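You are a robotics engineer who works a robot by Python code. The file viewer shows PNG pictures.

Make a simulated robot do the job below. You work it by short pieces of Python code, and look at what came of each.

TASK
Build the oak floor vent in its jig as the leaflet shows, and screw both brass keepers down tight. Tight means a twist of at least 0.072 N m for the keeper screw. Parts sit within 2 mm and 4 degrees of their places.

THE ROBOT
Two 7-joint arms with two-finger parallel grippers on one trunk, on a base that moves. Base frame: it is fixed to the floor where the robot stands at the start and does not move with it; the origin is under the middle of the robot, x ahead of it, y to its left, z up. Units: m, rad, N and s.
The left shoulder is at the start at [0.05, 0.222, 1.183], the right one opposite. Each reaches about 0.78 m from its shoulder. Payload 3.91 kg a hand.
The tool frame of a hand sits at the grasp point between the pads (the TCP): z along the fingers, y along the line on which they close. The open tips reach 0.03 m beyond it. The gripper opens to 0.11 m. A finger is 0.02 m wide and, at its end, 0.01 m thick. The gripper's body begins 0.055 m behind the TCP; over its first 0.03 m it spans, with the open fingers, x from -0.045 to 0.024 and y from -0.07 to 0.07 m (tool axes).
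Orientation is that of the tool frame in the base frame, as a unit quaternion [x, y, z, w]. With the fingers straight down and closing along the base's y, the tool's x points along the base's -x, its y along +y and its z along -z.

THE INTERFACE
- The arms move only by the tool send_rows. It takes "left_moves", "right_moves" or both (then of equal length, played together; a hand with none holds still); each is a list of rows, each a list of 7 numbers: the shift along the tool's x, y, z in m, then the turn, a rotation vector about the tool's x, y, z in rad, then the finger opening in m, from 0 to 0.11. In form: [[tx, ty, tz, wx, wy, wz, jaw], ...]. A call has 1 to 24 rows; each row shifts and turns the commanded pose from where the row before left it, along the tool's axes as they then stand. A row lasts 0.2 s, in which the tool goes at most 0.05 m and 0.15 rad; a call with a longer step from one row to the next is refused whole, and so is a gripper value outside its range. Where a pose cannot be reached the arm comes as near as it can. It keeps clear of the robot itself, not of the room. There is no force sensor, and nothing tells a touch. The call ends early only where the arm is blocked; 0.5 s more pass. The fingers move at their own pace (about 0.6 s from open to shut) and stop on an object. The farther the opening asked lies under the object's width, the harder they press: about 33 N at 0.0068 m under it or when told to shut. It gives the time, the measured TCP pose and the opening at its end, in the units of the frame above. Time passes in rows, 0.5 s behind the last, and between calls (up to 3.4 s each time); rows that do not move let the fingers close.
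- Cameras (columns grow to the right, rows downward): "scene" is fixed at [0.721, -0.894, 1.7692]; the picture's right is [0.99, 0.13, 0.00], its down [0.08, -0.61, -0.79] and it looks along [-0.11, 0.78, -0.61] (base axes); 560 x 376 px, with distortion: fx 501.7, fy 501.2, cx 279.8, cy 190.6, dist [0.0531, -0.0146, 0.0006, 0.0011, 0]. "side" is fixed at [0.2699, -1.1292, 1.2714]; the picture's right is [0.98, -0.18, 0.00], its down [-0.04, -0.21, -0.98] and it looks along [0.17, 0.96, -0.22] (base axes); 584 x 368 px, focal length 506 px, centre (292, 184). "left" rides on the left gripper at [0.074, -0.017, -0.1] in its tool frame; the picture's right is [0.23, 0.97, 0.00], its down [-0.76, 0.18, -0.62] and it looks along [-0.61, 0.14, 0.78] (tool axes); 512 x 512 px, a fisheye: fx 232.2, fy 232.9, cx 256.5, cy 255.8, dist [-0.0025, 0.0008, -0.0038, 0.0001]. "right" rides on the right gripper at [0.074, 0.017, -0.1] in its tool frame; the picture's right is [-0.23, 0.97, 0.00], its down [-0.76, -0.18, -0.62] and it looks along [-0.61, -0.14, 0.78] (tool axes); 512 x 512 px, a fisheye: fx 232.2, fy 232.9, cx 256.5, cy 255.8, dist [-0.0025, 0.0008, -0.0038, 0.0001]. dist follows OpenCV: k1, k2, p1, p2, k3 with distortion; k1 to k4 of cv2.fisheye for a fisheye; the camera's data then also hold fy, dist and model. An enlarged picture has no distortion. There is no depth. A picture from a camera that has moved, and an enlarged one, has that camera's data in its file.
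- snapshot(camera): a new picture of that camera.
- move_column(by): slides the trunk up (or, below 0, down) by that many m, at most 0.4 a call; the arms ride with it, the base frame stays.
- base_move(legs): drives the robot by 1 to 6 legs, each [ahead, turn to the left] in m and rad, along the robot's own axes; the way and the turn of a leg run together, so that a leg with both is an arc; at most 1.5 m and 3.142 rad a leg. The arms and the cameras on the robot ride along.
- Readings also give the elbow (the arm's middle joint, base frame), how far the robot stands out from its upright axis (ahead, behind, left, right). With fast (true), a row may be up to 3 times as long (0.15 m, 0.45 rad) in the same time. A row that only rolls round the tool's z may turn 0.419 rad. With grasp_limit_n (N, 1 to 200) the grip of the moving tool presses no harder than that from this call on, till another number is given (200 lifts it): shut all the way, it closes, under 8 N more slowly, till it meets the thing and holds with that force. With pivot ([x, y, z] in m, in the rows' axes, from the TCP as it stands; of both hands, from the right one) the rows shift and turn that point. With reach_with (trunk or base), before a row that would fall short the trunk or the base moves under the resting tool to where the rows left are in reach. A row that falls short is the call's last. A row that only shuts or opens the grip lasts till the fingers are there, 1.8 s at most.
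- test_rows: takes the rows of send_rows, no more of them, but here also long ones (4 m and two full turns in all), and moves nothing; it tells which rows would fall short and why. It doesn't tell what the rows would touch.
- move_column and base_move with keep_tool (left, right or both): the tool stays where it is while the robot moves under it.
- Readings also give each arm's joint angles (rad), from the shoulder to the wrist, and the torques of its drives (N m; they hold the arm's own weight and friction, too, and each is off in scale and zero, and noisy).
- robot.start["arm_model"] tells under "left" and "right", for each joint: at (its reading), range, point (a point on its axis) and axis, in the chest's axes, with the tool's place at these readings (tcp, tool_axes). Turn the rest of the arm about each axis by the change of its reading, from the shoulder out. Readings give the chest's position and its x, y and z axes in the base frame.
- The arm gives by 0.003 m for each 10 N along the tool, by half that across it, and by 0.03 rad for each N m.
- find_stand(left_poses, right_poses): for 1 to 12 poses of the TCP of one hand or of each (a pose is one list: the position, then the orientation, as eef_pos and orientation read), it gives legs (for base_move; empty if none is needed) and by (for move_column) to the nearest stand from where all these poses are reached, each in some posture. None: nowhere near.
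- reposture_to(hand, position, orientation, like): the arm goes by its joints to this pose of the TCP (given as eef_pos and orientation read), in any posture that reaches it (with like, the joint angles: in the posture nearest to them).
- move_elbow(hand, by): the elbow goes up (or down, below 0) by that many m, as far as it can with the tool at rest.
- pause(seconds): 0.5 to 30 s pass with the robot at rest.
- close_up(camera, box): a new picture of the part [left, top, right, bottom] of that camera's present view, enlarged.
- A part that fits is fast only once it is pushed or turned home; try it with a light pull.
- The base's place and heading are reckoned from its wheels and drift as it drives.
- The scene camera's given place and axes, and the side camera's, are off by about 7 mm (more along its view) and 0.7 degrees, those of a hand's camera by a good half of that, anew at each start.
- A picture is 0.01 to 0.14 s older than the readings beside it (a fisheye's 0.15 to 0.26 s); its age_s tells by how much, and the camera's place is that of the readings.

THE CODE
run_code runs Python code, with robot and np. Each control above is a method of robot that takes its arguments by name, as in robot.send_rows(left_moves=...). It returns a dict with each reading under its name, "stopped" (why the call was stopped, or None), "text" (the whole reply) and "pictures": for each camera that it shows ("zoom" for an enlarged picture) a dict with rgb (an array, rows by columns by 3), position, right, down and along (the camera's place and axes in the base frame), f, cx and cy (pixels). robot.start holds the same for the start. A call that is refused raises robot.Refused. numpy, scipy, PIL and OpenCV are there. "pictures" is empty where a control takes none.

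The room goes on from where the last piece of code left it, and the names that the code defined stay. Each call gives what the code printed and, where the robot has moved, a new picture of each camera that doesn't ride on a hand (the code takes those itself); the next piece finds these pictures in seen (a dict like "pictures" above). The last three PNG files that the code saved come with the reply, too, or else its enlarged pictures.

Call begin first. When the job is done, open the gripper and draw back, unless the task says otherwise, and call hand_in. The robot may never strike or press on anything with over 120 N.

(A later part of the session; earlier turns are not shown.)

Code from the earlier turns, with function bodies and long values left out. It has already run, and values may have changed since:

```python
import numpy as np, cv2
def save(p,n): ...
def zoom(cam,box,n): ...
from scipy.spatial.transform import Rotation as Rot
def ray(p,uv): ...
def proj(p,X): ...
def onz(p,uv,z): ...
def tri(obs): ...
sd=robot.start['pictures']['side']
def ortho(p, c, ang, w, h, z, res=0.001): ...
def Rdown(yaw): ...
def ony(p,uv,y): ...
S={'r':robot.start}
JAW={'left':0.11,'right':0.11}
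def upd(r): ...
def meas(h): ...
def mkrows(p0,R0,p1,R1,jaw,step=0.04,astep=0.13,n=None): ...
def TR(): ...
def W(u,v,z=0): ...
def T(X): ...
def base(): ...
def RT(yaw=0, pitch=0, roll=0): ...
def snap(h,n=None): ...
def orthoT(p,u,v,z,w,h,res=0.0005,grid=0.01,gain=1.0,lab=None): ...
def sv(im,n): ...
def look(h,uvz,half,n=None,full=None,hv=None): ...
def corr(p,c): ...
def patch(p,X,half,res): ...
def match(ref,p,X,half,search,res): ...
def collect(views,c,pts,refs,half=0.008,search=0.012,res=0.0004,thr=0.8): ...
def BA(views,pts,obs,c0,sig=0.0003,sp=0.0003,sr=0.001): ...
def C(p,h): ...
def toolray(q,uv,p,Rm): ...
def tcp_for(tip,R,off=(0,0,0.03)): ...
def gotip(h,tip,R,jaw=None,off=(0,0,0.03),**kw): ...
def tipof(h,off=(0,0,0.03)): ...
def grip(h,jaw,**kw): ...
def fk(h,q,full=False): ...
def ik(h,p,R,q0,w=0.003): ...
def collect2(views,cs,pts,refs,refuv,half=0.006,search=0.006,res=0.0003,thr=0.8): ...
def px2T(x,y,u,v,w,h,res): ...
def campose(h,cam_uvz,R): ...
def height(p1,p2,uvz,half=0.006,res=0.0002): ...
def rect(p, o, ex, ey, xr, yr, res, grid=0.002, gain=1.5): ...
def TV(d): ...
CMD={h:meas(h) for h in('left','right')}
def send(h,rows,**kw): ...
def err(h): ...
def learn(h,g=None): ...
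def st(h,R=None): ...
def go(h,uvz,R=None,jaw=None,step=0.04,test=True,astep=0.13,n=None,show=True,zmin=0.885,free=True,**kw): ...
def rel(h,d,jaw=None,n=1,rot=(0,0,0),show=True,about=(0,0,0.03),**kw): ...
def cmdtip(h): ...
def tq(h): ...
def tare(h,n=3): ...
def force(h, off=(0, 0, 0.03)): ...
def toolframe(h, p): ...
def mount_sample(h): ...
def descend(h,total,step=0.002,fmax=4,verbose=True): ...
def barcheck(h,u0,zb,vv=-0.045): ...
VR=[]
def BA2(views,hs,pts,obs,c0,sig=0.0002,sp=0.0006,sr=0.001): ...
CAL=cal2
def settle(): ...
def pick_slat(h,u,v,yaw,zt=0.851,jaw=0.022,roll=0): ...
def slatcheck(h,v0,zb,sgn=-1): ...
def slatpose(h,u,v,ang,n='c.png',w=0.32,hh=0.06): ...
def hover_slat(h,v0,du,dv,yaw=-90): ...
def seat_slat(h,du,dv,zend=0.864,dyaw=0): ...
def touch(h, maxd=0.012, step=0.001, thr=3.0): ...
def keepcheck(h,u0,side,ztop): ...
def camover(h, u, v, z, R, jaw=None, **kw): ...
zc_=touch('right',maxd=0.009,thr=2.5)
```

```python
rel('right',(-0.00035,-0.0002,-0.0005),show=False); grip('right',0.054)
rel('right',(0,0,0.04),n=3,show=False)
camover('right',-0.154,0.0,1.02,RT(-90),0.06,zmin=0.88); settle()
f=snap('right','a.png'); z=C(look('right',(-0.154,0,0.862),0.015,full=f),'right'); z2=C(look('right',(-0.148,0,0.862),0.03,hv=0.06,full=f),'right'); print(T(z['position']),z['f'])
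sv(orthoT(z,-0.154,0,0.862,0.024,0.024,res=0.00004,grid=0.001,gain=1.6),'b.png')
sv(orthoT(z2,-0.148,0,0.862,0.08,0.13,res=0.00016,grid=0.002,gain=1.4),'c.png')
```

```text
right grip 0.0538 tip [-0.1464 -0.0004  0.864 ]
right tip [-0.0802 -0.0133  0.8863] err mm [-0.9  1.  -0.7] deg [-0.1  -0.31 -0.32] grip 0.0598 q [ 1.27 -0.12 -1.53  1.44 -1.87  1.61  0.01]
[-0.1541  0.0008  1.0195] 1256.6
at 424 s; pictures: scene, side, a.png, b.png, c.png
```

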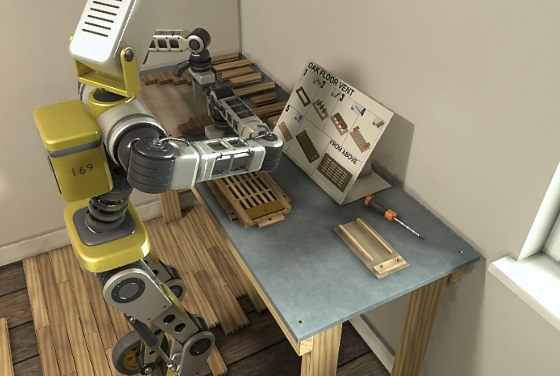

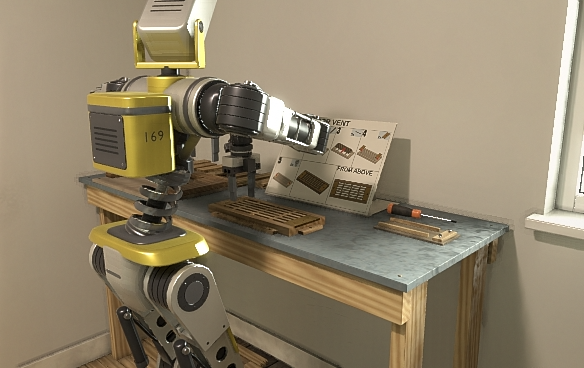

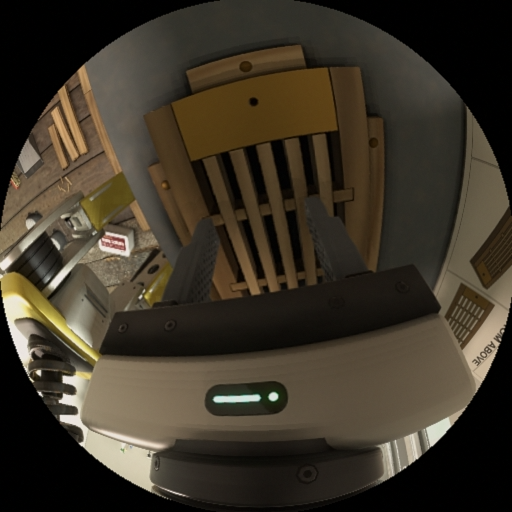

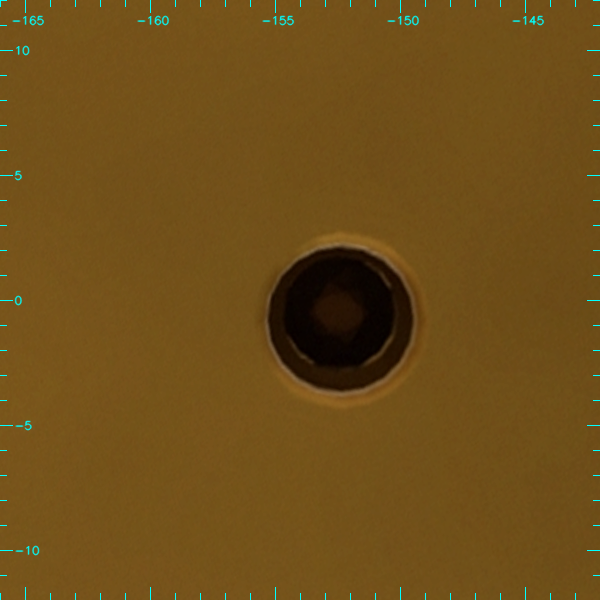

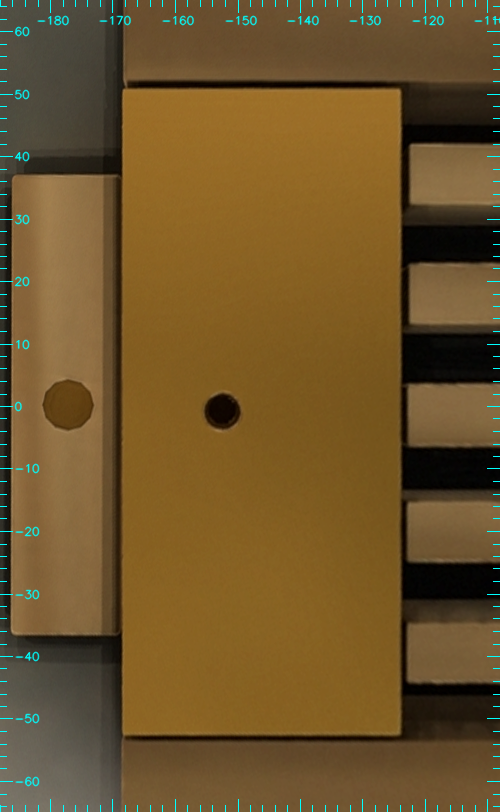

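```python
MS={'left':[],'right':[]}
for (p,(pc,Rc)) in VR: MS['right'].append(Rc.inv()*Rot.from_matrix(np.stack([p['right'],p['down'],p['along']],1)))
def mountR(h):
    if h=='right': return Rot.concatenate(MS['right']).mean()
    M=Rot.concatenate(MS['right']).mean().as_matrix(); Fy=np.diag([1,-1,1.]); return Rot.from_matrix(Fy@M@np.diag([-1,1,1.]))
print(mountR('right').as_matrix()); print(mountR('left').as_matrix())
MP={'left':np.array([0.074,-0.0172,-0.1]),'right':np.array([0.074,0.0172,-0.1])}
def Cc(p,h,pose=None):
    pc,Rc=pose or CMD[h]; q=dict(p); M=(Rc*mountR(h)).as_matrix()
    q['position']=pc+Rc.apply(MP[h]); q['right'],q['down'],q['along']=M.T
    return corr(q,CAL[h])
gotip('right',(0.2,0.05,0.92),RT(-90),0.024,show=False)
gotip('right',(0.4755,0.1602,0.90),RT(-90),0.024)
gotip('right',(0.4755,0.1602,0.868),RT(-90),0.024,zmin=0.86); settle()
f=snap('right','a.png'); s1=look('right',(0.4755,0.1602,0.857),0.012,full=f); S1=Cc(s1,'right'); print(T(S1['position']),T(C(s1,'right')['position']),s1['f'])
gotip('right',(0.4755,0.1602,0.868),RT(-180),0.024,zmin=0.86,free=False); settle()
f=snap('right'); s2=look('right',(0.4755,0.1602,0.857),0.012,full=f); S2=Cc(s2,'right'); print(T(S2['position']),T(C(s2,'right')['position']))
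sv(np.hstack([orthoT(z,0.4755,0.1602,0.859,0.024,0.024,res=0.00005,grid=0.001,gain=1.2) for z in(S1,S2)]),'b.png')
sv(np.hstack([s1['rgb'],s2['rgb']]),'c.png')
```

```text
[[-0.2273 -0.7608 -0.6079]
 [ 0.9738 -0.1782 -0.1412]
 [-0.0009 -0.6241  0.7814]]
[[ 0.2273 -0.7608 -0.6079]
 [ 0.9738  0.1782  0.1412]
 [ 0.0009 -0.6241  0.7814]]
right tip [0.4753 0.1598 0.9007] err mm [-0.1 -0.4  0.7] deg [ 0.1   0.05 -0.17] grip 0.0239 q [ 1.3   0.98 -1.34  1.12 -1.71  1.51 -1.42]
right tip [0.4754 0.1589 0.8698] err mm [-0.1 -1.4  1.8] deg [ 0.15 -0.05 -0.17] grip 0.0239 q [ 1.24  0.96 -1.35  1.08 -1.71  1.44 -1.43]
[0.4007 0.1743 1.0014] [0.4013 0.1729 1.0021] 1910.0
right tip [0.4762 0.1603 0.8678] err mm [ 0.7  0.1 -0.2] deg [ 0.11 -0.03 -0.02] grip 0.0239 q [ 1.23  0.95 -1.33  1.08 -1.72  1.44  0.14]
[0.4898 0.235  1.0011] [0.4904 0.2341 1.0003]
at 433 s; pictures: scene, side, a.png, b.png, c.png
```

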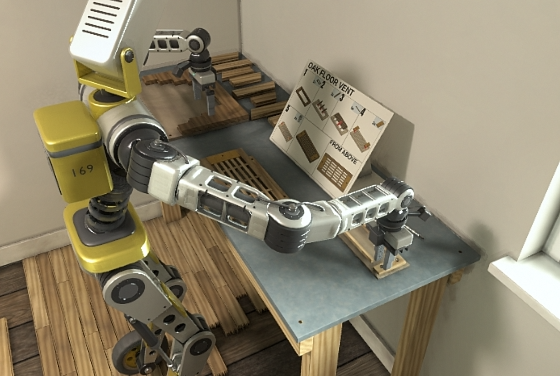

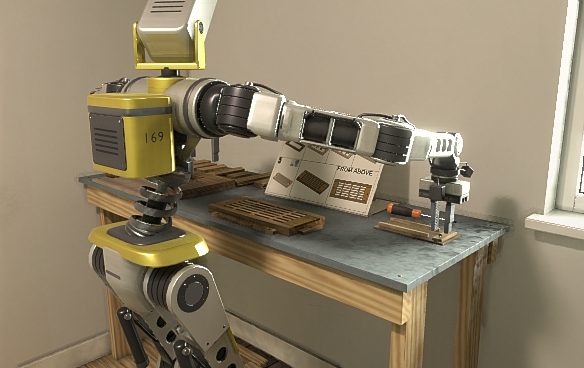

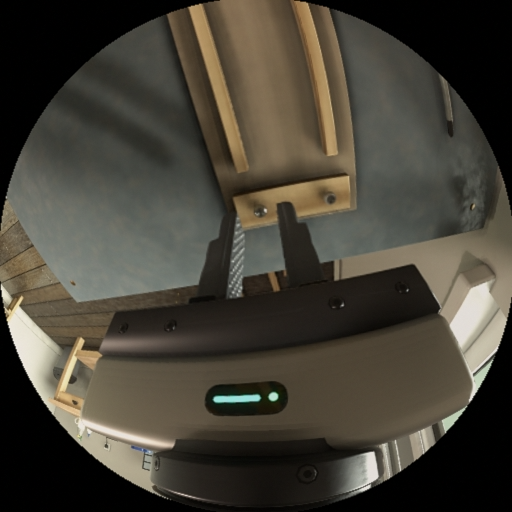

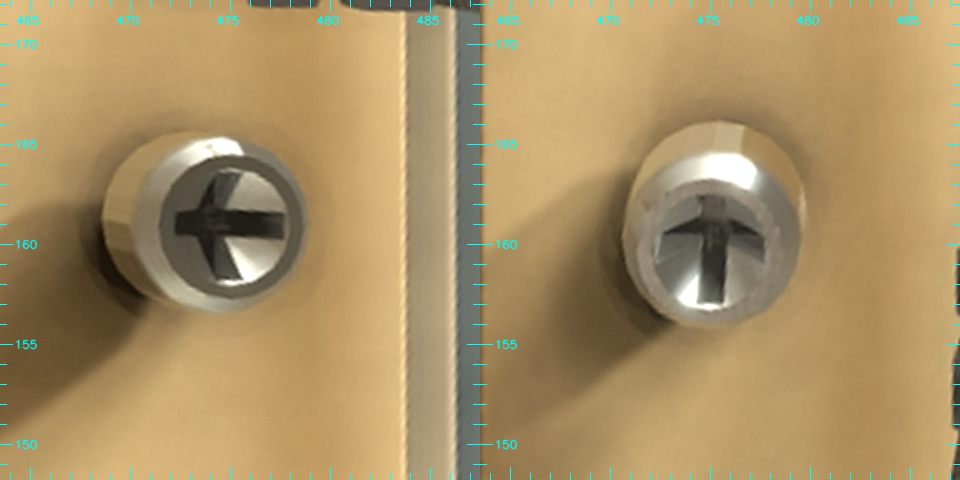

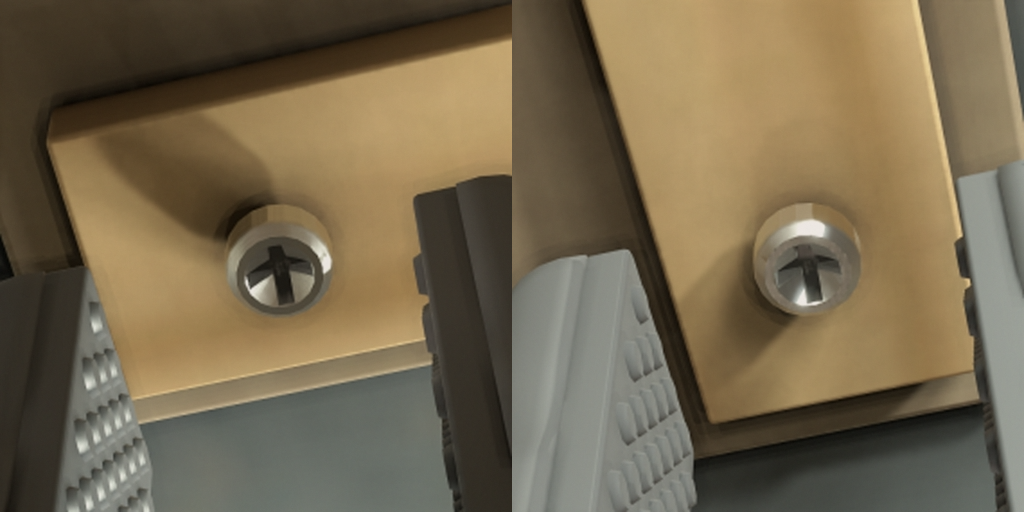

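```python
def Ct(p,h):
    return Cc(p,h,(np.zeros(3),Rot.identity()))
q=Ct(s1,'right')
for uv in [(85,268),(413,196),(456,183)]: print(uv,onz(q,uv,0.03)*1000,onz(q,uv,0.029)*1000)
f=snap('right')
zt=robot.close_up(camera='right',box=[215,185,305,275])['pictures']['zoom']; qt=Ct(zt,'right')
sv(rect(qt,np.array([0,0,0.03]),np.array([0,1.,0]),np.array([1.,0,0]),(-0.025,0.025),(-0.015,0.018),0.00005,grid=0.001,gain=1.2),'a.png')
sv(rect(qt,np.array([0.01,0,0.0]),np.array([0,1.,0]),np.array([0,0,1.]),(-0.025,0.025),(0.0,0.04),0.00005,grid=0.001,gain=1.2),'b.png')
```

```text
(85, 268) [  9.3639 -12.7663  30.    ] [  9.8551 -12.5634  29.    ]
(413, 196) [ 9.4932 12.9667 30.    ] [ 9.9834 12.9764 29.    ]
(456, 183) [ 9.7949 16.2947 30.    ] [10.2828 16.2794 29.    ]
at 433 s; pictures: a.png, b.png
```

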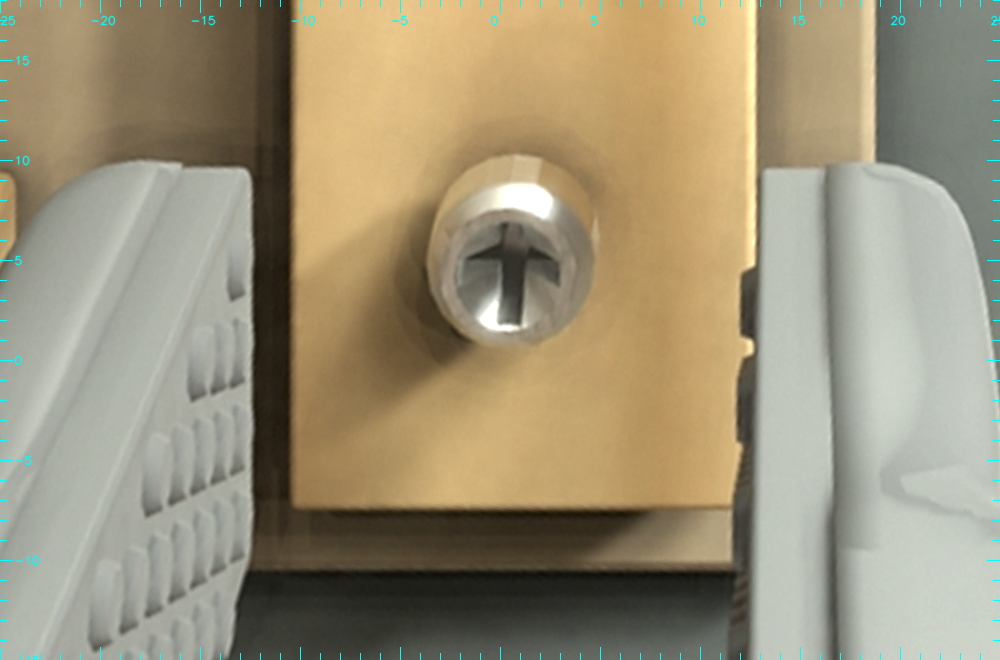

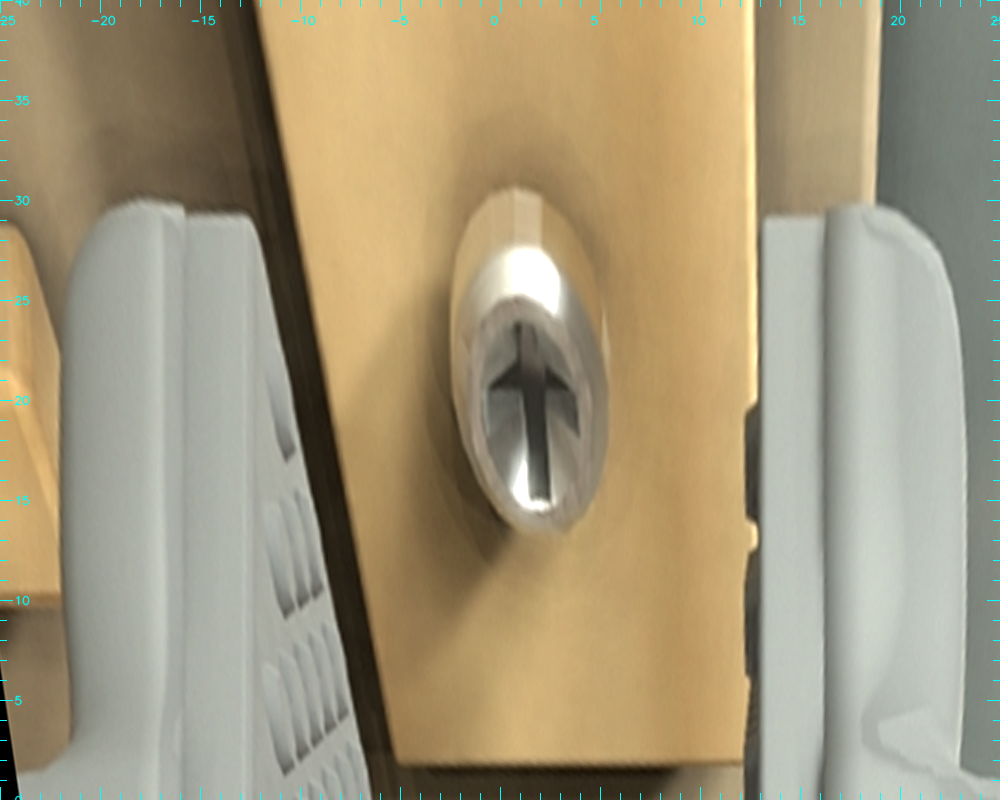

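```python
gotip('right',(0.4747,0.1603,0.868),RT(-90),0.018,zmin=0.86,free=False)
rel('right',(0,0,-0.0105),n=3,show=False)
zb=touch('right',maxd=0.008,thr=2.5); print(zb)
rel('right',(0,0,zb+0.0022-cmdtip('right')[2]),show=False); settle()
zt=robot.close_up(camera='right',box=[215,185,305,275])['pictures']['zoom']; save(zt,'a.png')
zoom('side',[420,215,456,243],'b.png')
```

```text
right tip [0.4747 0.1591 0.8683] err mm [-0.  -1.3  0.3] deg [ 0.15 -0.05  0.04] grip 0.0177 q [ 1.25  0.96 -1.36  1.09 -1.71  1.43 -1.43]
[(np.float64(0.856), np.float64(1.0)), (np.float64(0.855), np.float64(0.9)), (np.float64(0.854), np.float64(0.9)), (np.float64(0.853), np.float64(1.0)), (np.float64(0.852), np.float64(2.9)), (np.float64(0.851), np.float64(4.8))]
0.8527385073072766
at 441 s; pictures: scene, side, a.png, b.png
```

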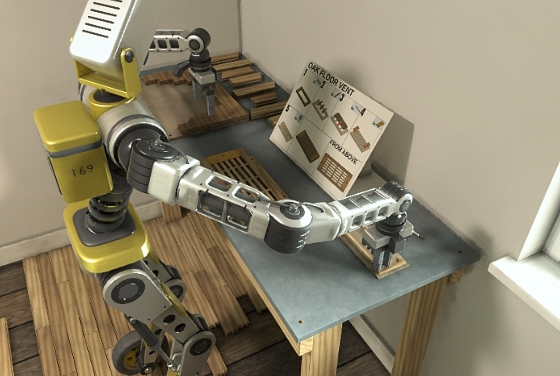

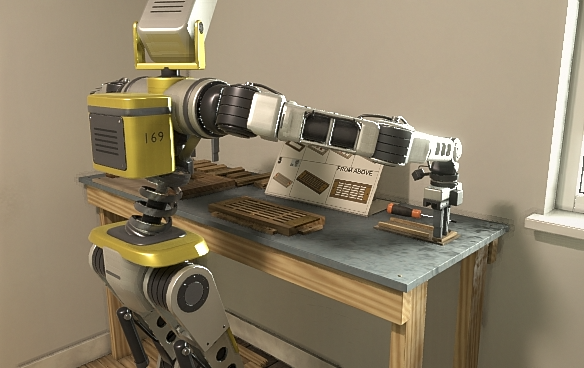

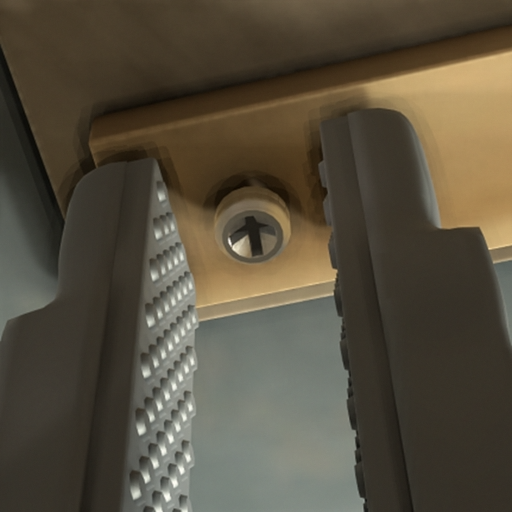

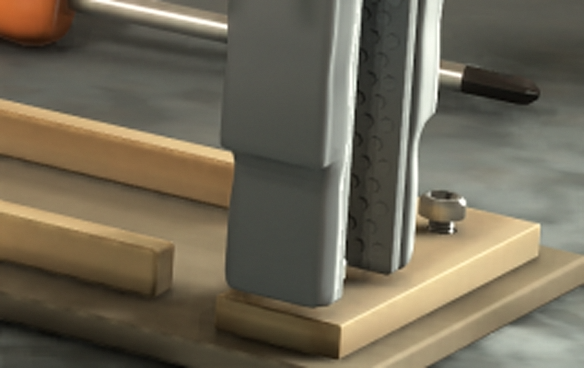

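```python
qt=Ct(zt,'right'); X=onz(qt,(253,237),0.0253); print(X*1000)
d=TR().inv().apply(CMD['right'][1].apply([X[0],X[1]-0.0003,0])); print(d)
rel('right',(d[0],d[1],0),show=False); tare('right',2)
grip('right',0.0); print(force('right'))
for i in range(3): rel('right',(0,0,0.004),show=False); print(force('right'))
rel('right',(0,0,0.02),n=2,show=False); settle()
zt=robot.close_up(camera='right',box=[225,180,295,250])['pictures']['zoom']; save(zt,'a.png')
zoom('side',[420,205,456,233],'b.png')
```

```text
[-0.8682 -0.2018 25.3   ]
[ 0.0009 -0.0005 -0.    ]
right grip 0.0081 tip [0.4746 0.1593 0.8543]
[-0.0867  0.018  -0.2824]
[-0.0606  0.4117 -1.1961]
[-0.0671  0.4306 -1.3015]
[-0.0538  0.3166 -0.7597]
at 446 s; pictures: scene, side, a.png, b.png
```

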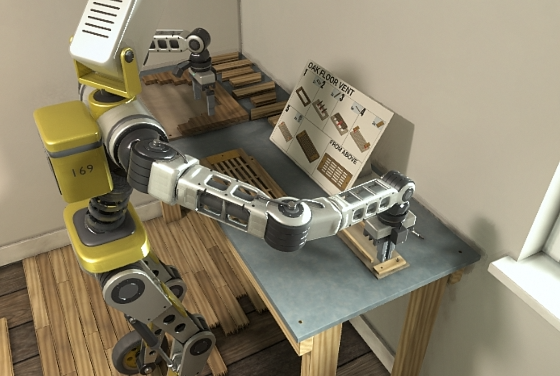

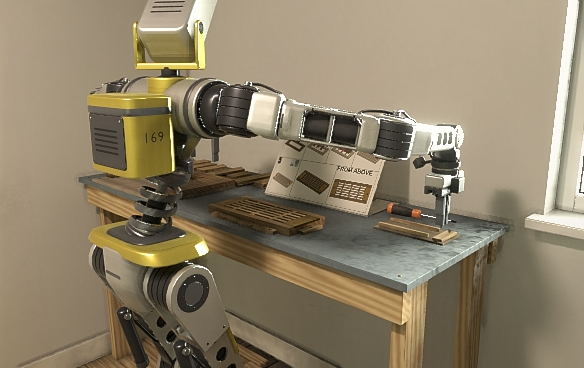

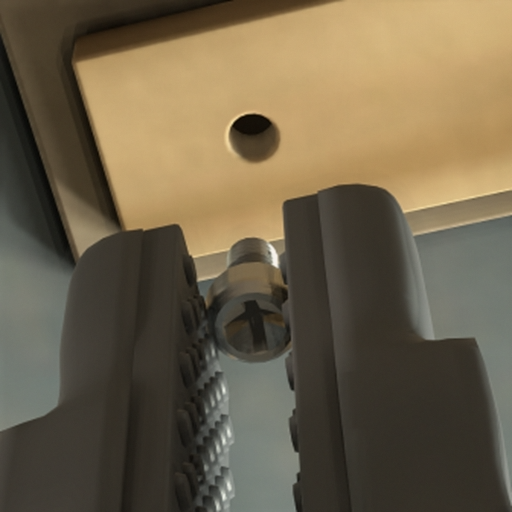

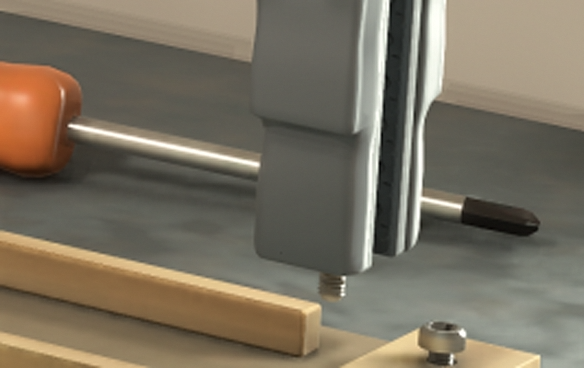

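```python
gotip('right',(0.30,0.05,0.92),RT(-110),show=False)
gotip('right',(0.1548,-0.0004,0.90),RT(-143),show=False)
gotip('right',(0.1548,-0.0004,0.878),RT(-143),zmin=0.87); settle()
def own(h,box=[225,175,295,245]): return robot.close_up(camera=h,box=box)['pictures']['zoom']
def sidez(uvz,half=9):
    x,y=proj(sd,W(*uvz))[0]+SOFF; x=int(round(x));y=int(round(y))
    return robot.close_up(camera='side',box=[x-int(half*1.587),y-half,x+int(half*1.587),y+half])['pictures']['zoom']
SOFF=np.array([305.,232])-np.array([305.,232])
pv=robot.close_up(camera='side',box=[195,180,335,250])['pictures']['zoom']; save(pv,'a.png')
print(proj(pv,W(0.1548,0,0.8615)),proj(sd,W(0.1548,0,0.8615)),pv['f'],T(sd['position']))
o1=own('right'); O1=Cc(o1,'right'); P1=CMD['right']
gotip('right',(0.1548,-0.0004,0.878),RT(-53),zmin=0.87,free=False); settle(); o2=own('right'); O2=Cc(o2,'right')
gotip('right',(0.1548,-0.0004,0.878),RT(37),zmin=0.87,free=False); settle(); o3=own('right'); O3=Cc(o3,'right')
sv(np.hstack([o['rgb'] for o in(o1,o2,o3)]),'b.png')
sv(np.hstack([orthoT(z,0.1548,0,0.8615,0.02,0.02,res=0.00005,grid=0.001,gain=1.5) for z in(O1,O2,O3)]),'c.png')
```

```text
right tip [ 0.1538 -0.0001  0.8769] err mm [-1.   0.2 -1.1] deg [0.23 0.12 0.04] grip 0.0081 q [ 1.18  0.67 -1.44  2.04 -1.9   1.6   0.72]
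[[475.0551 227.3672]] [[308.8888 225.39  ]] 2108.8 [ 1.0389 -0.9774  1.2714]
right tip [ 0.155  -0.0003  0.878 ] err mm [ 0.1  0.2 -0. ] deg [-0.16 -0.16 -0.16] grip 0.0081 q [ 1.29  0.68 -1.57  2.03 -1.84  1.52 -0.82]
right tip [ 0.1548 -0.0004  0.8775] err mm [ 0.1 -0.1 -0.5] deg [0.11 0.35 0.04] grip 0.0081 q [ 1.38  0.68 -1.67  2.04 -1.81  1.44 -2.38]
at 457 s; pictures: scene, side, a.png, b.png, c.png
```

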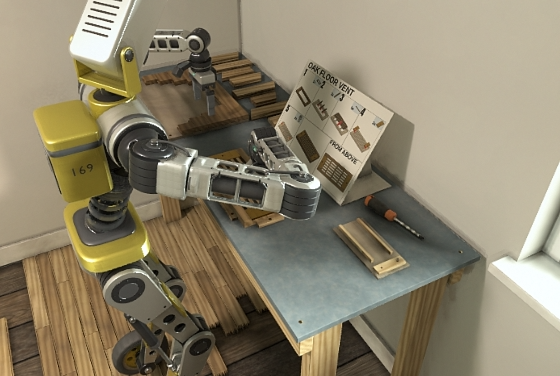

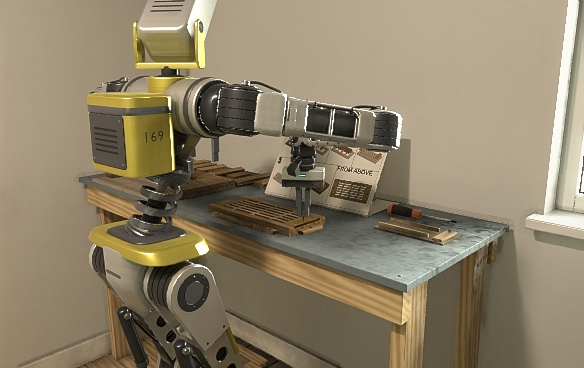

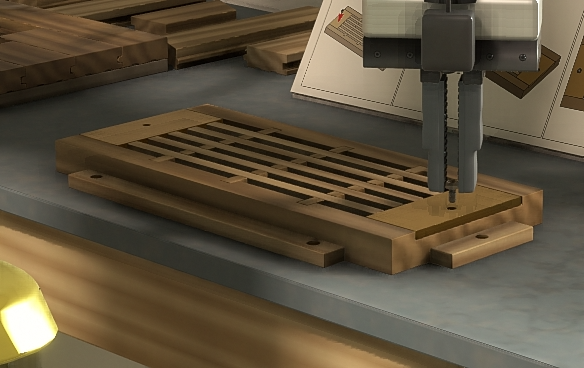

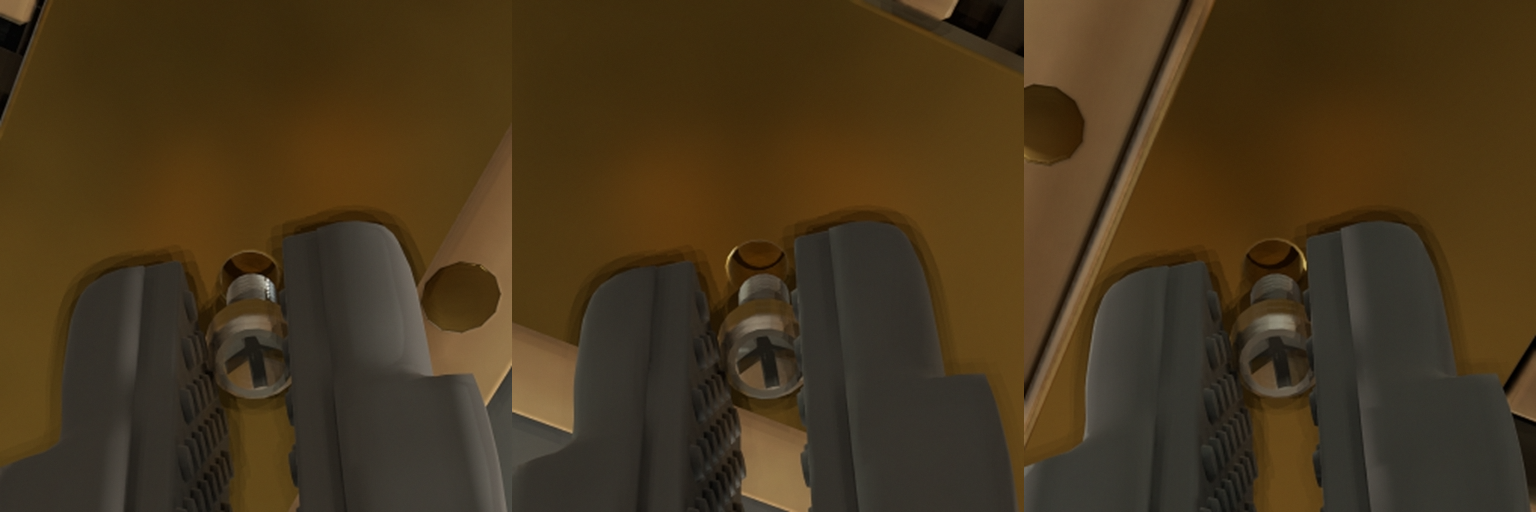

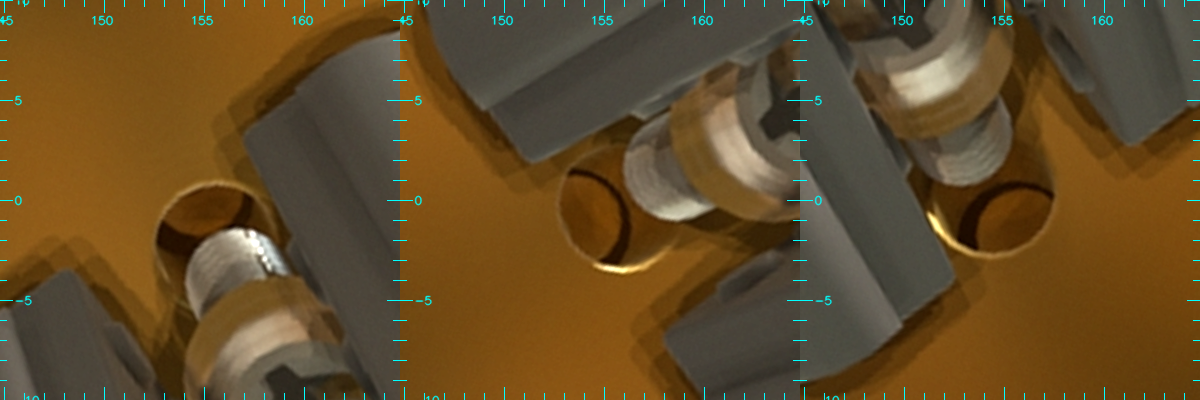

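```python
SOFF=np.array([-5.5,-4.6])
rel('right',(0.0002,-0.00065,-0.003),n=2,show=False); settle()
a1=sidez((0.1548,0,0.867)); o1=own('right')
def roll(h,deg,jaw=None,dz=0,step=22,**kw):
    # clockwise from above for deg>0 (tool z points down)
    n=int(np.ceil(abs(deg)/step)); j=JAW[h] if jaw is None else jaw
    return send(h,[[0,0,float(dz/n),0,0,float(np.radians(deg)/n),float(j)]]*n,**kw)
roll('right',180); settle(); a2=sidez((0.1548,0,0.867)); o2=own('right')
roll('right',-90); settle(); a3=sidez((0.1548,0,0.867)); o3=own('right')
roll('right',-90); settle(); a4=sidez((0.1548,0,0.867)); o4=own('right'); st('right')
sv(np.vstack([np.hstack([a1['rgb'],a2['rgb']]),np.hstack([a3['rgb'],a4['rgb']])]),'a.png')
sv(np.hstack([o['rgb'][200:420,140:380] for o in(o1,o2,o3,o4)]),'b.png')
```

```text
right tip [0.1536 0.0005 0.875 ] err mm [-1.3  1.6 -0. ] deg [-0.    0.11 -0.28] grip 0.0081 q [ 1.38  0.68 -1.68  2.04 -1.8   1.43 -2.37]
at 465 s; pictures: scene, side, a.png, b.png
```

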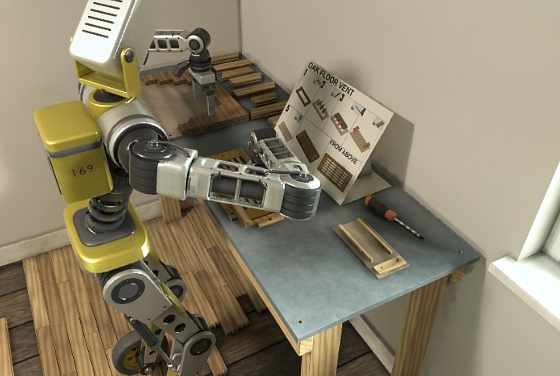

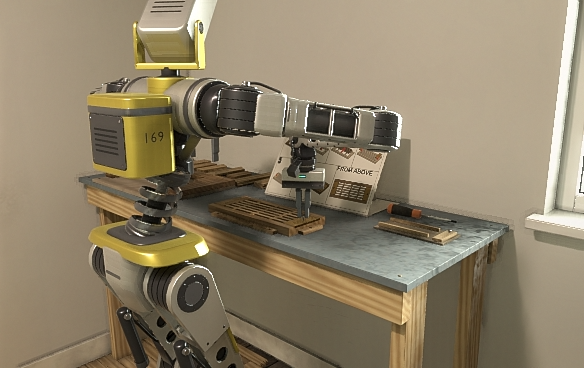

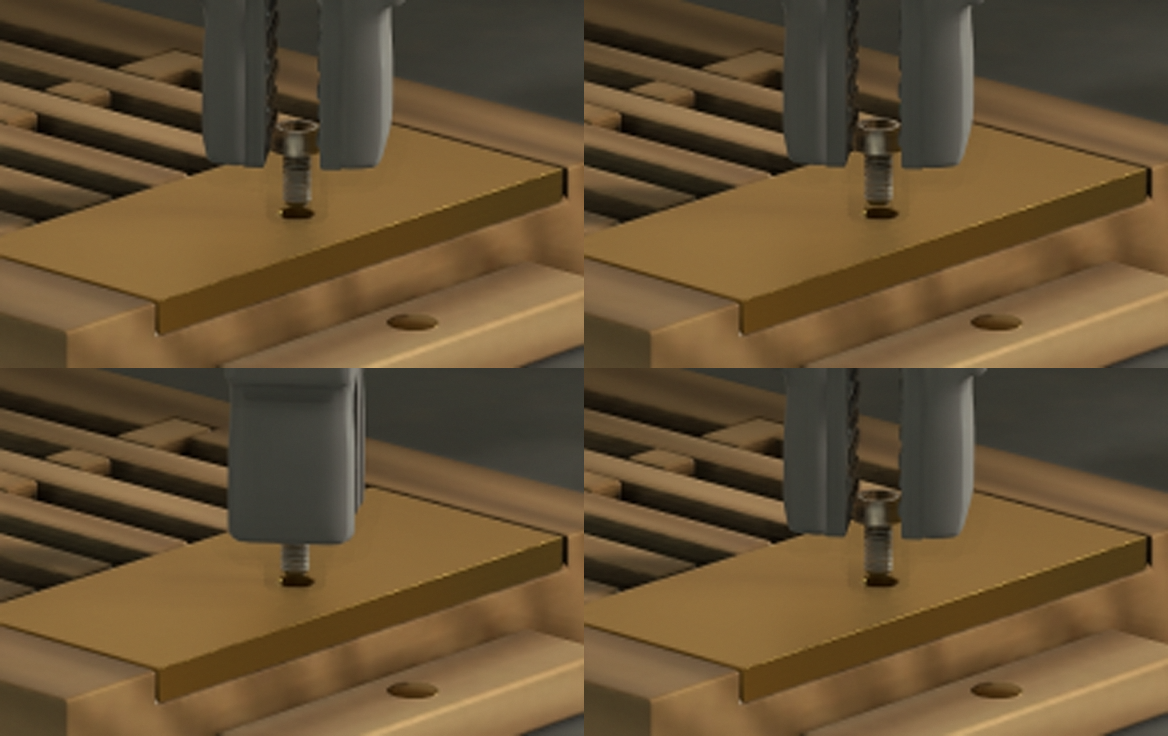

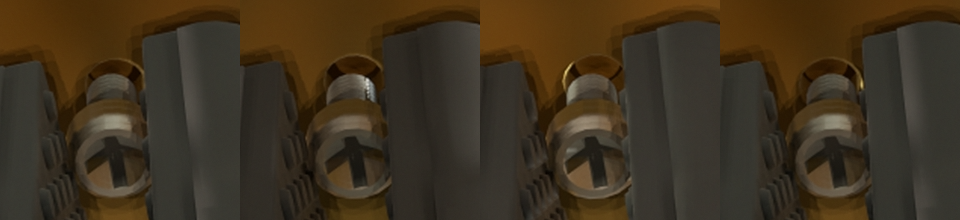

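```python
roll('right',-22); rel('right',(0.00015,0.0001,0),show=False)
zi=touch('right',maxd=0.011,thr=2.0); print(zi); st('right'); print(force('right'))
a1=sidez((0.1548,0,0.867)); save(a1,'a.png')
```

```text
[(np.float64(0.8735), np.float64(0.9)), (np.float64(0.8725), np.float64(0.7)), (np.float64(0.8715), np.float64(1.0)), (np.float64(0.8705), np.float64(1.2)), (np.float64(0.8695), np.float64(1.2)), (np.float64(0.8685), np.float64(1.0)), (np.float64(0.8675), np.float64(0.0)), (np.float64(0.8665), np.float64(3.4))]
0.867593855790737
right tip [ 0.1548 -0.0002  0.867 ] err mm [-0.3  0.7  0.5] deg [ 0.09  0.14 -0.09] grip 0.0081 q [ 1.39  0.67 -1.71  2.02 -1.82  1.41 -2.76]
[2.0313 1.6074 3.4039]
at 470 s; pictures: scene, side, a.png
```

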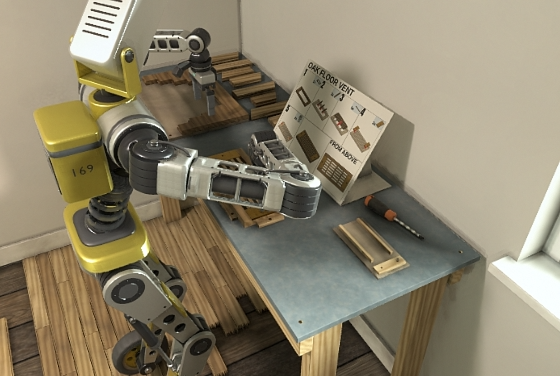

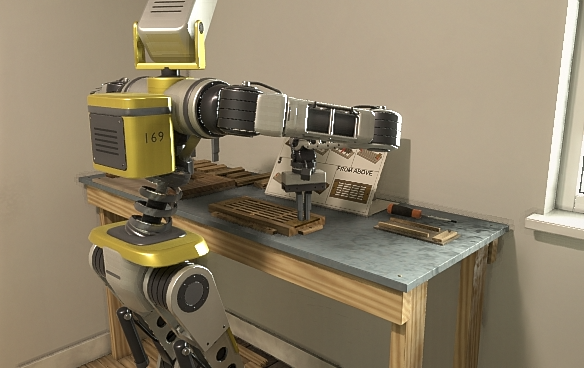

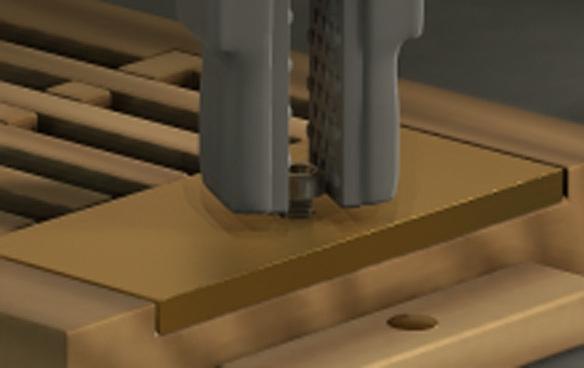

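```python
rel('right',(0.0003,0.00025,0),show=False); print(force('right'))
for i in range(8):
    roll('right',40,dz=0.0008*40/360,step=10)
    print(np.round(force('right'),1),tq('right')[4:],'q7',S['r']['right_joint angles'][6],'z %.4f'%tipof('right')[2],np.round(np.degrees(err('right')[1]),2),S['r']['right_grip_width'])
    if abs(tq('right')[6])>0.2: break
a1=sidez((0.1548,0,0.867)); save(a1,'a.png'); save(own('right'),'b.png')
```

```text
[1.3338 0.6389 2.0418]
[0.7 0.3 2.2] [ 0.08 -0.04 -0.01] q7 -2.065 z 0.8669 [ 0.21 -0.15 -0.19] 0.0081
[0.7 0.3 2.5] [ 0.06 -0.04 -0.03] q7 -1.377 z 0.8668 [ 0.09 -0.31 -0.19] 0.0081
[0.5 0.4 2.4] [ 0.06 -0.03 -0.03] q7 -0.688 z 0.8667 [ 0.24 -0.09 -0.2 ] 0.0081
[0.3 0.6 2.5] [ 0.08  0.08 -0.02] q7 -0.009 z 0.8666 [ 0.13 -0.32 -0.15] 0.0081
[-0.1  0.6  0.1] [ 0.04  0.17 -0.01] q7 0.677 z 0.8665 [ 0.23 -0.11 -0.4 ] 0.0081
[-0.5  0.5 -0.5] [ 0.01  0.24 -0.01] q7 1.354 z 0.8655 [ 0.18 -0.18  0.  ] 0.0081
[-2.   1.5 -0.4] [0.07 0.6  0.01] q7 2.03 z 0.8654 [ 0.11 -0.23 -0.17] 0.0081
[-0.8  0.8  0.2] [-0.04  0.31 -0.02] q7 2.691 z 0.8654 [ 0.26  0.02 -0.09] 0.0081
at 479 s; pictures: scene, side, a.png, b.png
```

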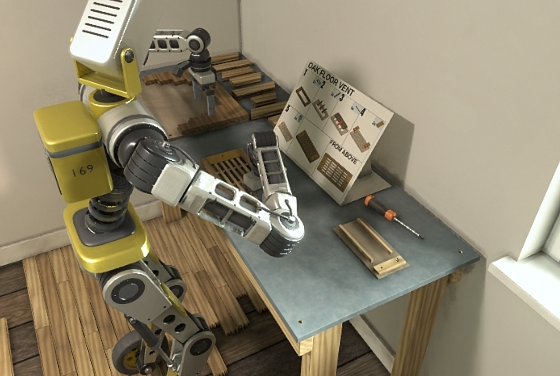

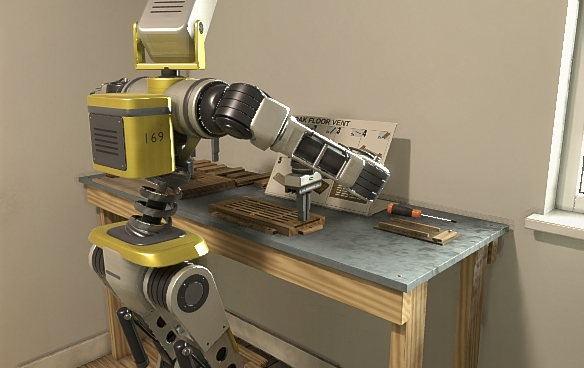

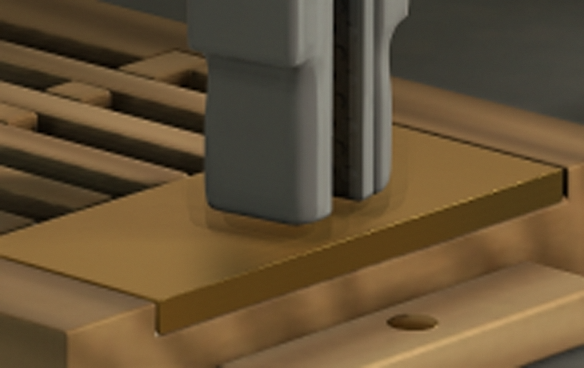

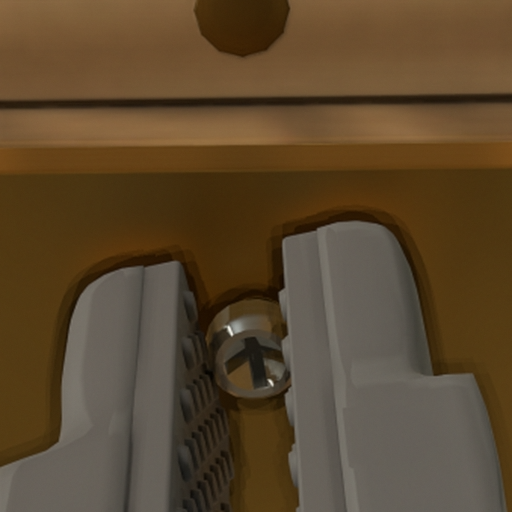

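```python
tare('right',3)
for i in range(3):
    rel('right',(0,0,0.001),show=False); print(np.round(force('right'),1),tipof('right'))
rel('right',(0,0,-0.003),show=False); print(np.round(force('right'),1),tipof('right'))
```

```text
[-0.5  1.  -4. ] [ 0.1537 -0.0009  0.8654]
[-1.9  1.3 -6. ] [ 0.1537 -0.0009  0.8654]
[-2.8  2.4 -8.9] [ 0.1538 -0.0009  0.8655]
[-0.1 -0.6 -0. ] [ 0.1539 -0.0009  0.8654]
at 482 s; pictures: scene, side
```

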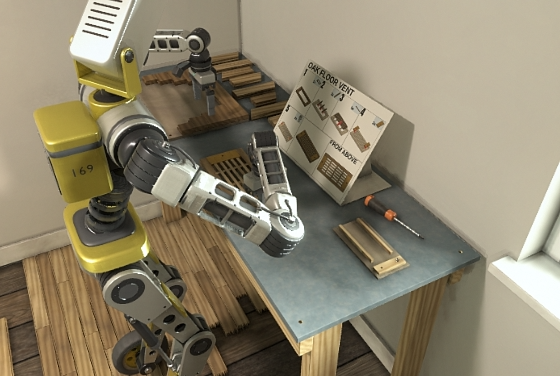

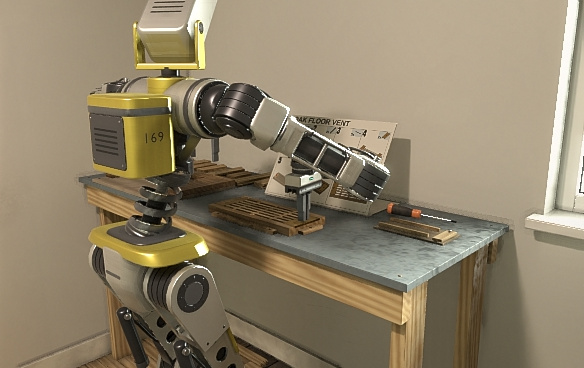

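```python
grip('right',0.02); roll('right',-300); settle(); st('right'); print(cmdtip('right'))
a1=sidez((0.1548,0,0.867),half=6); save(a1,'a.png'); o=own('right'); save(o,'b.png')
```

```text
right grip 0.0197 tip [ 0.1561 -0.0004  0.8667]
right tip [ 0.1549 -0.0002  0.8665] err mm [-0.5  0.4  0.7] deg [ 0.11  0.12 -0.24] grip 0.0197 q [ 1.36  0.67 -1.69  2.02 -1.83  1.42 -2.41]
[ 0.1555 -0.0007  0.8658]
at 486 s; pictures: scene, side, a.png, b.png
```

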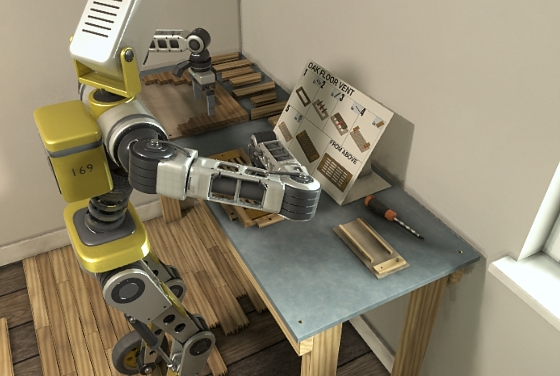

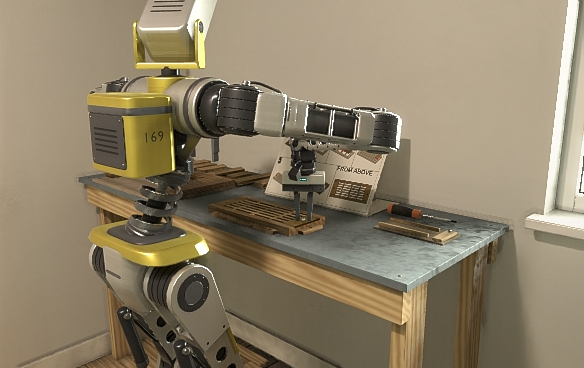

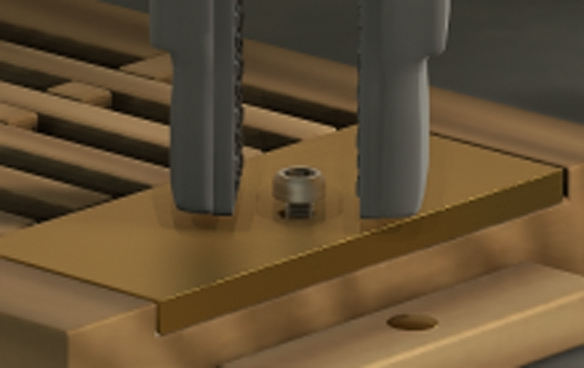

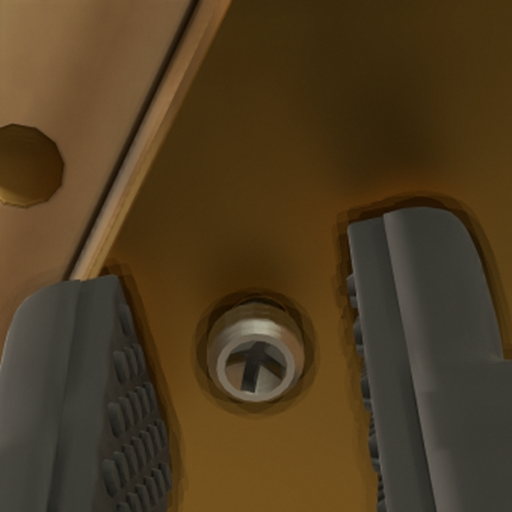

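```python
def stroke(h,deg=300,part=50,lim=0.09,gl=12,pitch=0.0008):
    tare(h,2); t0=tq(h)[6]
    grip(h,0.0,grasp_limit_n=gl); send(h,[[0]*6+[0.0]]*2)
    done=0; log=[]
    while done<deg-1e-6:
        roll(h,part,dz=pitch*part/360,step=12.5); done+=part
        log.append((tq(h)[6],*np.round(force(h),1)))
        if abs(tq(h)[6]+0.02)>lim: break
    print('turned',done,'grip',S['r'][h+'_grip_width']); print(np.array(log).T)
    grip(h,0.018); roll(h,-done,dz=-pitch*done/360); settle()
    return done
rel('right',(-0.0001,-0.0001,-0.0008),show=False)
ims=[]
for k in range(3):
    stroke('right'); ims.append(sidez((0.1548,0,0.867))['rgb'][110:260,200:400])
sv(cv2.resize(np.hstack(ims),None,fx=2,fy=2,interpolation=cv2.INTER_CUBIC),'a.png'); save(own('right'),'b.png')
```

```text
right grip 0.008 tip [ 0.1552 -0.0013  0.8645]
turned 300 grip 0.008
[[-0.03 -0.04 -0.11 -0.02 -0.03 -0.03]
 [-0.6  -0.7  -2.5  -2.6  -3.1  -1.6 ]
 [-0.4  -0.3   1.6   0.8   1.4   0.4 ]
 [-0.6  -0.5  -7.2  -4.5  -5.6  -2.7 ]]
right grip 0.0182 tip [ 0.1549 -0.0022  0.8641]
right grip 0.0079 tip [ 0.1556 -0.0009  0.8669]
turned 300 grip 0.0079
[[ 0.   -0.01 -0.02 -0.02 -0.04 -0.03]
 [-0.3  -0.6  -0.4  -2.6  -0.   -0.5 ]
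 [-0.4  -0.    0.1   1.1   0.5   0.1 ]
 [-0.8  -0.   -0.4  -0.9   0.2  -0.2 ]]
right grip 0.0179 tip [ 0.1554 -0.0004  0.8647]
right grip 0.0084 tip [ 0.155  -0.0004  0.8651]
turned 300 grip 0.0084
[[-0.02 -0.03 -0.11 -0.03 -0.03 -0.05]
 [-0.3  -0.    0.9  -0.4  -0.2  -0.3 ]
 [-0.3  -0.4   0.6  -0.1   0.1   0.  ]
 [-0.3  -1.   -0.5  -0.4  -0.6  -0.5 ]]
right grip 0.0178 tip [ 0.155  -0.0004  0.8645]
at 528 s; pictures: scene, side, a.png, b.png
```

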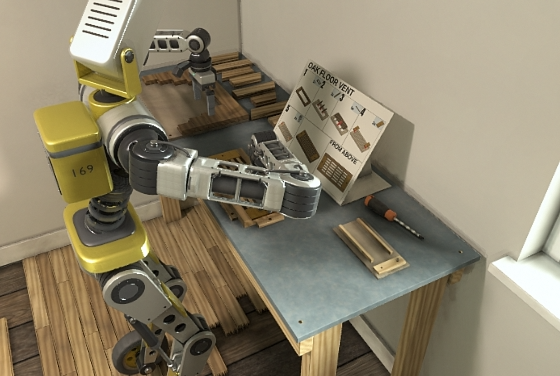

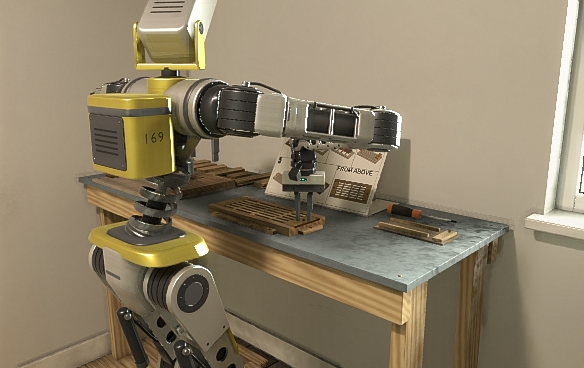

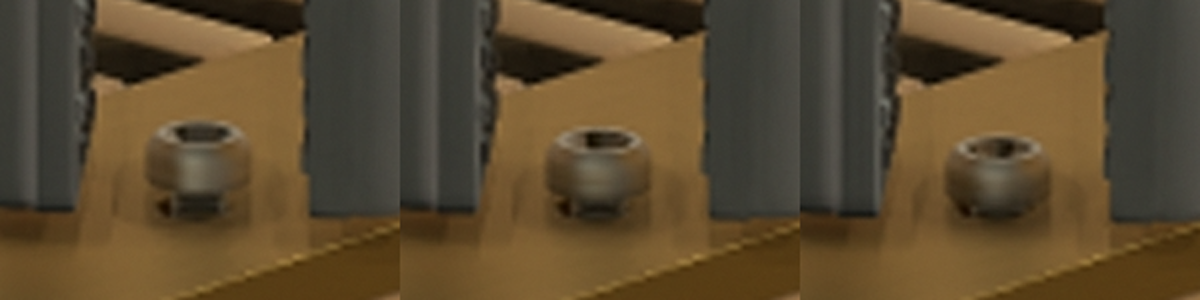

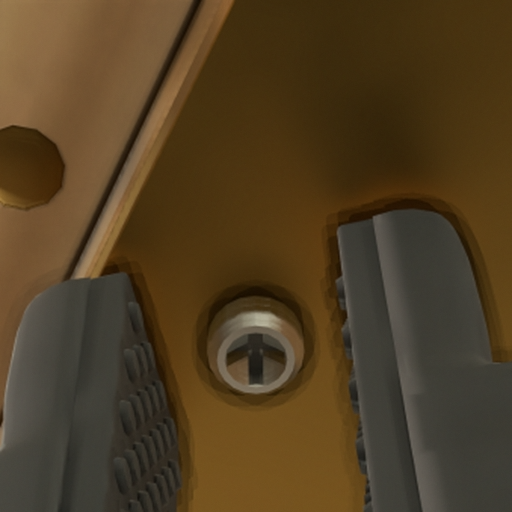

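```python
stroke('right',lim=0.12)
im=sidez((0.1548,0,0.867))['rgb'][110:260,200:400]; sv(cv2.resize(im,None,fx=2,fy=2,interpolation=cv2.INTER_CUBIC),'c.png')
HOLE_R_right=cmdtip('right')[:2].copy(); print(HOLE_R_right)
rel('right',(0,0,0.04),n=3,show=False,grasp_limit_n=200)
gotip('right',(0.35,0.1,0.92),RT(-40),0.018,show=False)
gotip('right',(0.4755,0.2100,0.90),RT(-90),0.018)
gotip('right',(0.4755,0.2100,0.868),RT(-90),0.018,zmin=0.86); settle()
zt=robot.close_up(camera='right',box=[215,185,305,275])['pictures']['zoom']; save(zt,'a.png')
sv(orthoT(Cc(zt,'right'),0.4755,0.21,0.860,0.024,0.024,res=0.00005,grid=0.001,gain=1.2),'b.png')
```

```text
right grip 0.0082 tip [ 0.1552 -0.0015  0.8664]
turned 300 grip 0.0081
[[-0.01 -0.03 -0.02  0.01 -0.03 -0.03]
 [-0.3  -0.5  -2.5  -0.8  -0.4  -0.4 ]
 [-0.3  -0.3   1.2   0.1  -0.4  -0.1 ]
 [-1.   -0.3  -1.3   0.2  -0.4  -0.  ]]
right grip 0.018 tip [0.1541 0.0012 0.8655]
[ 0.1553 -0.0008]
right tip [0.4726 0.2102 0.9022] err mm [-2.9  0.1  2.2] deg [ 0.05  0.15 -0.22] grip 0.018 q [ 1.44  0.74 -1.55  0.7  -1.58  1.45 -1.58]
right tip [0.4765 0.2091 0.8685] err mm [ 1.  -0.9  0.5] deg [ 0.1   0.05 -0.06] grip 0.018 q [ 1.37  0.71 -1.55  0.64 -1.57  1.38 -1.62]
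at 548 s; pictures: scene, side, c.png, a.png, b.png
```

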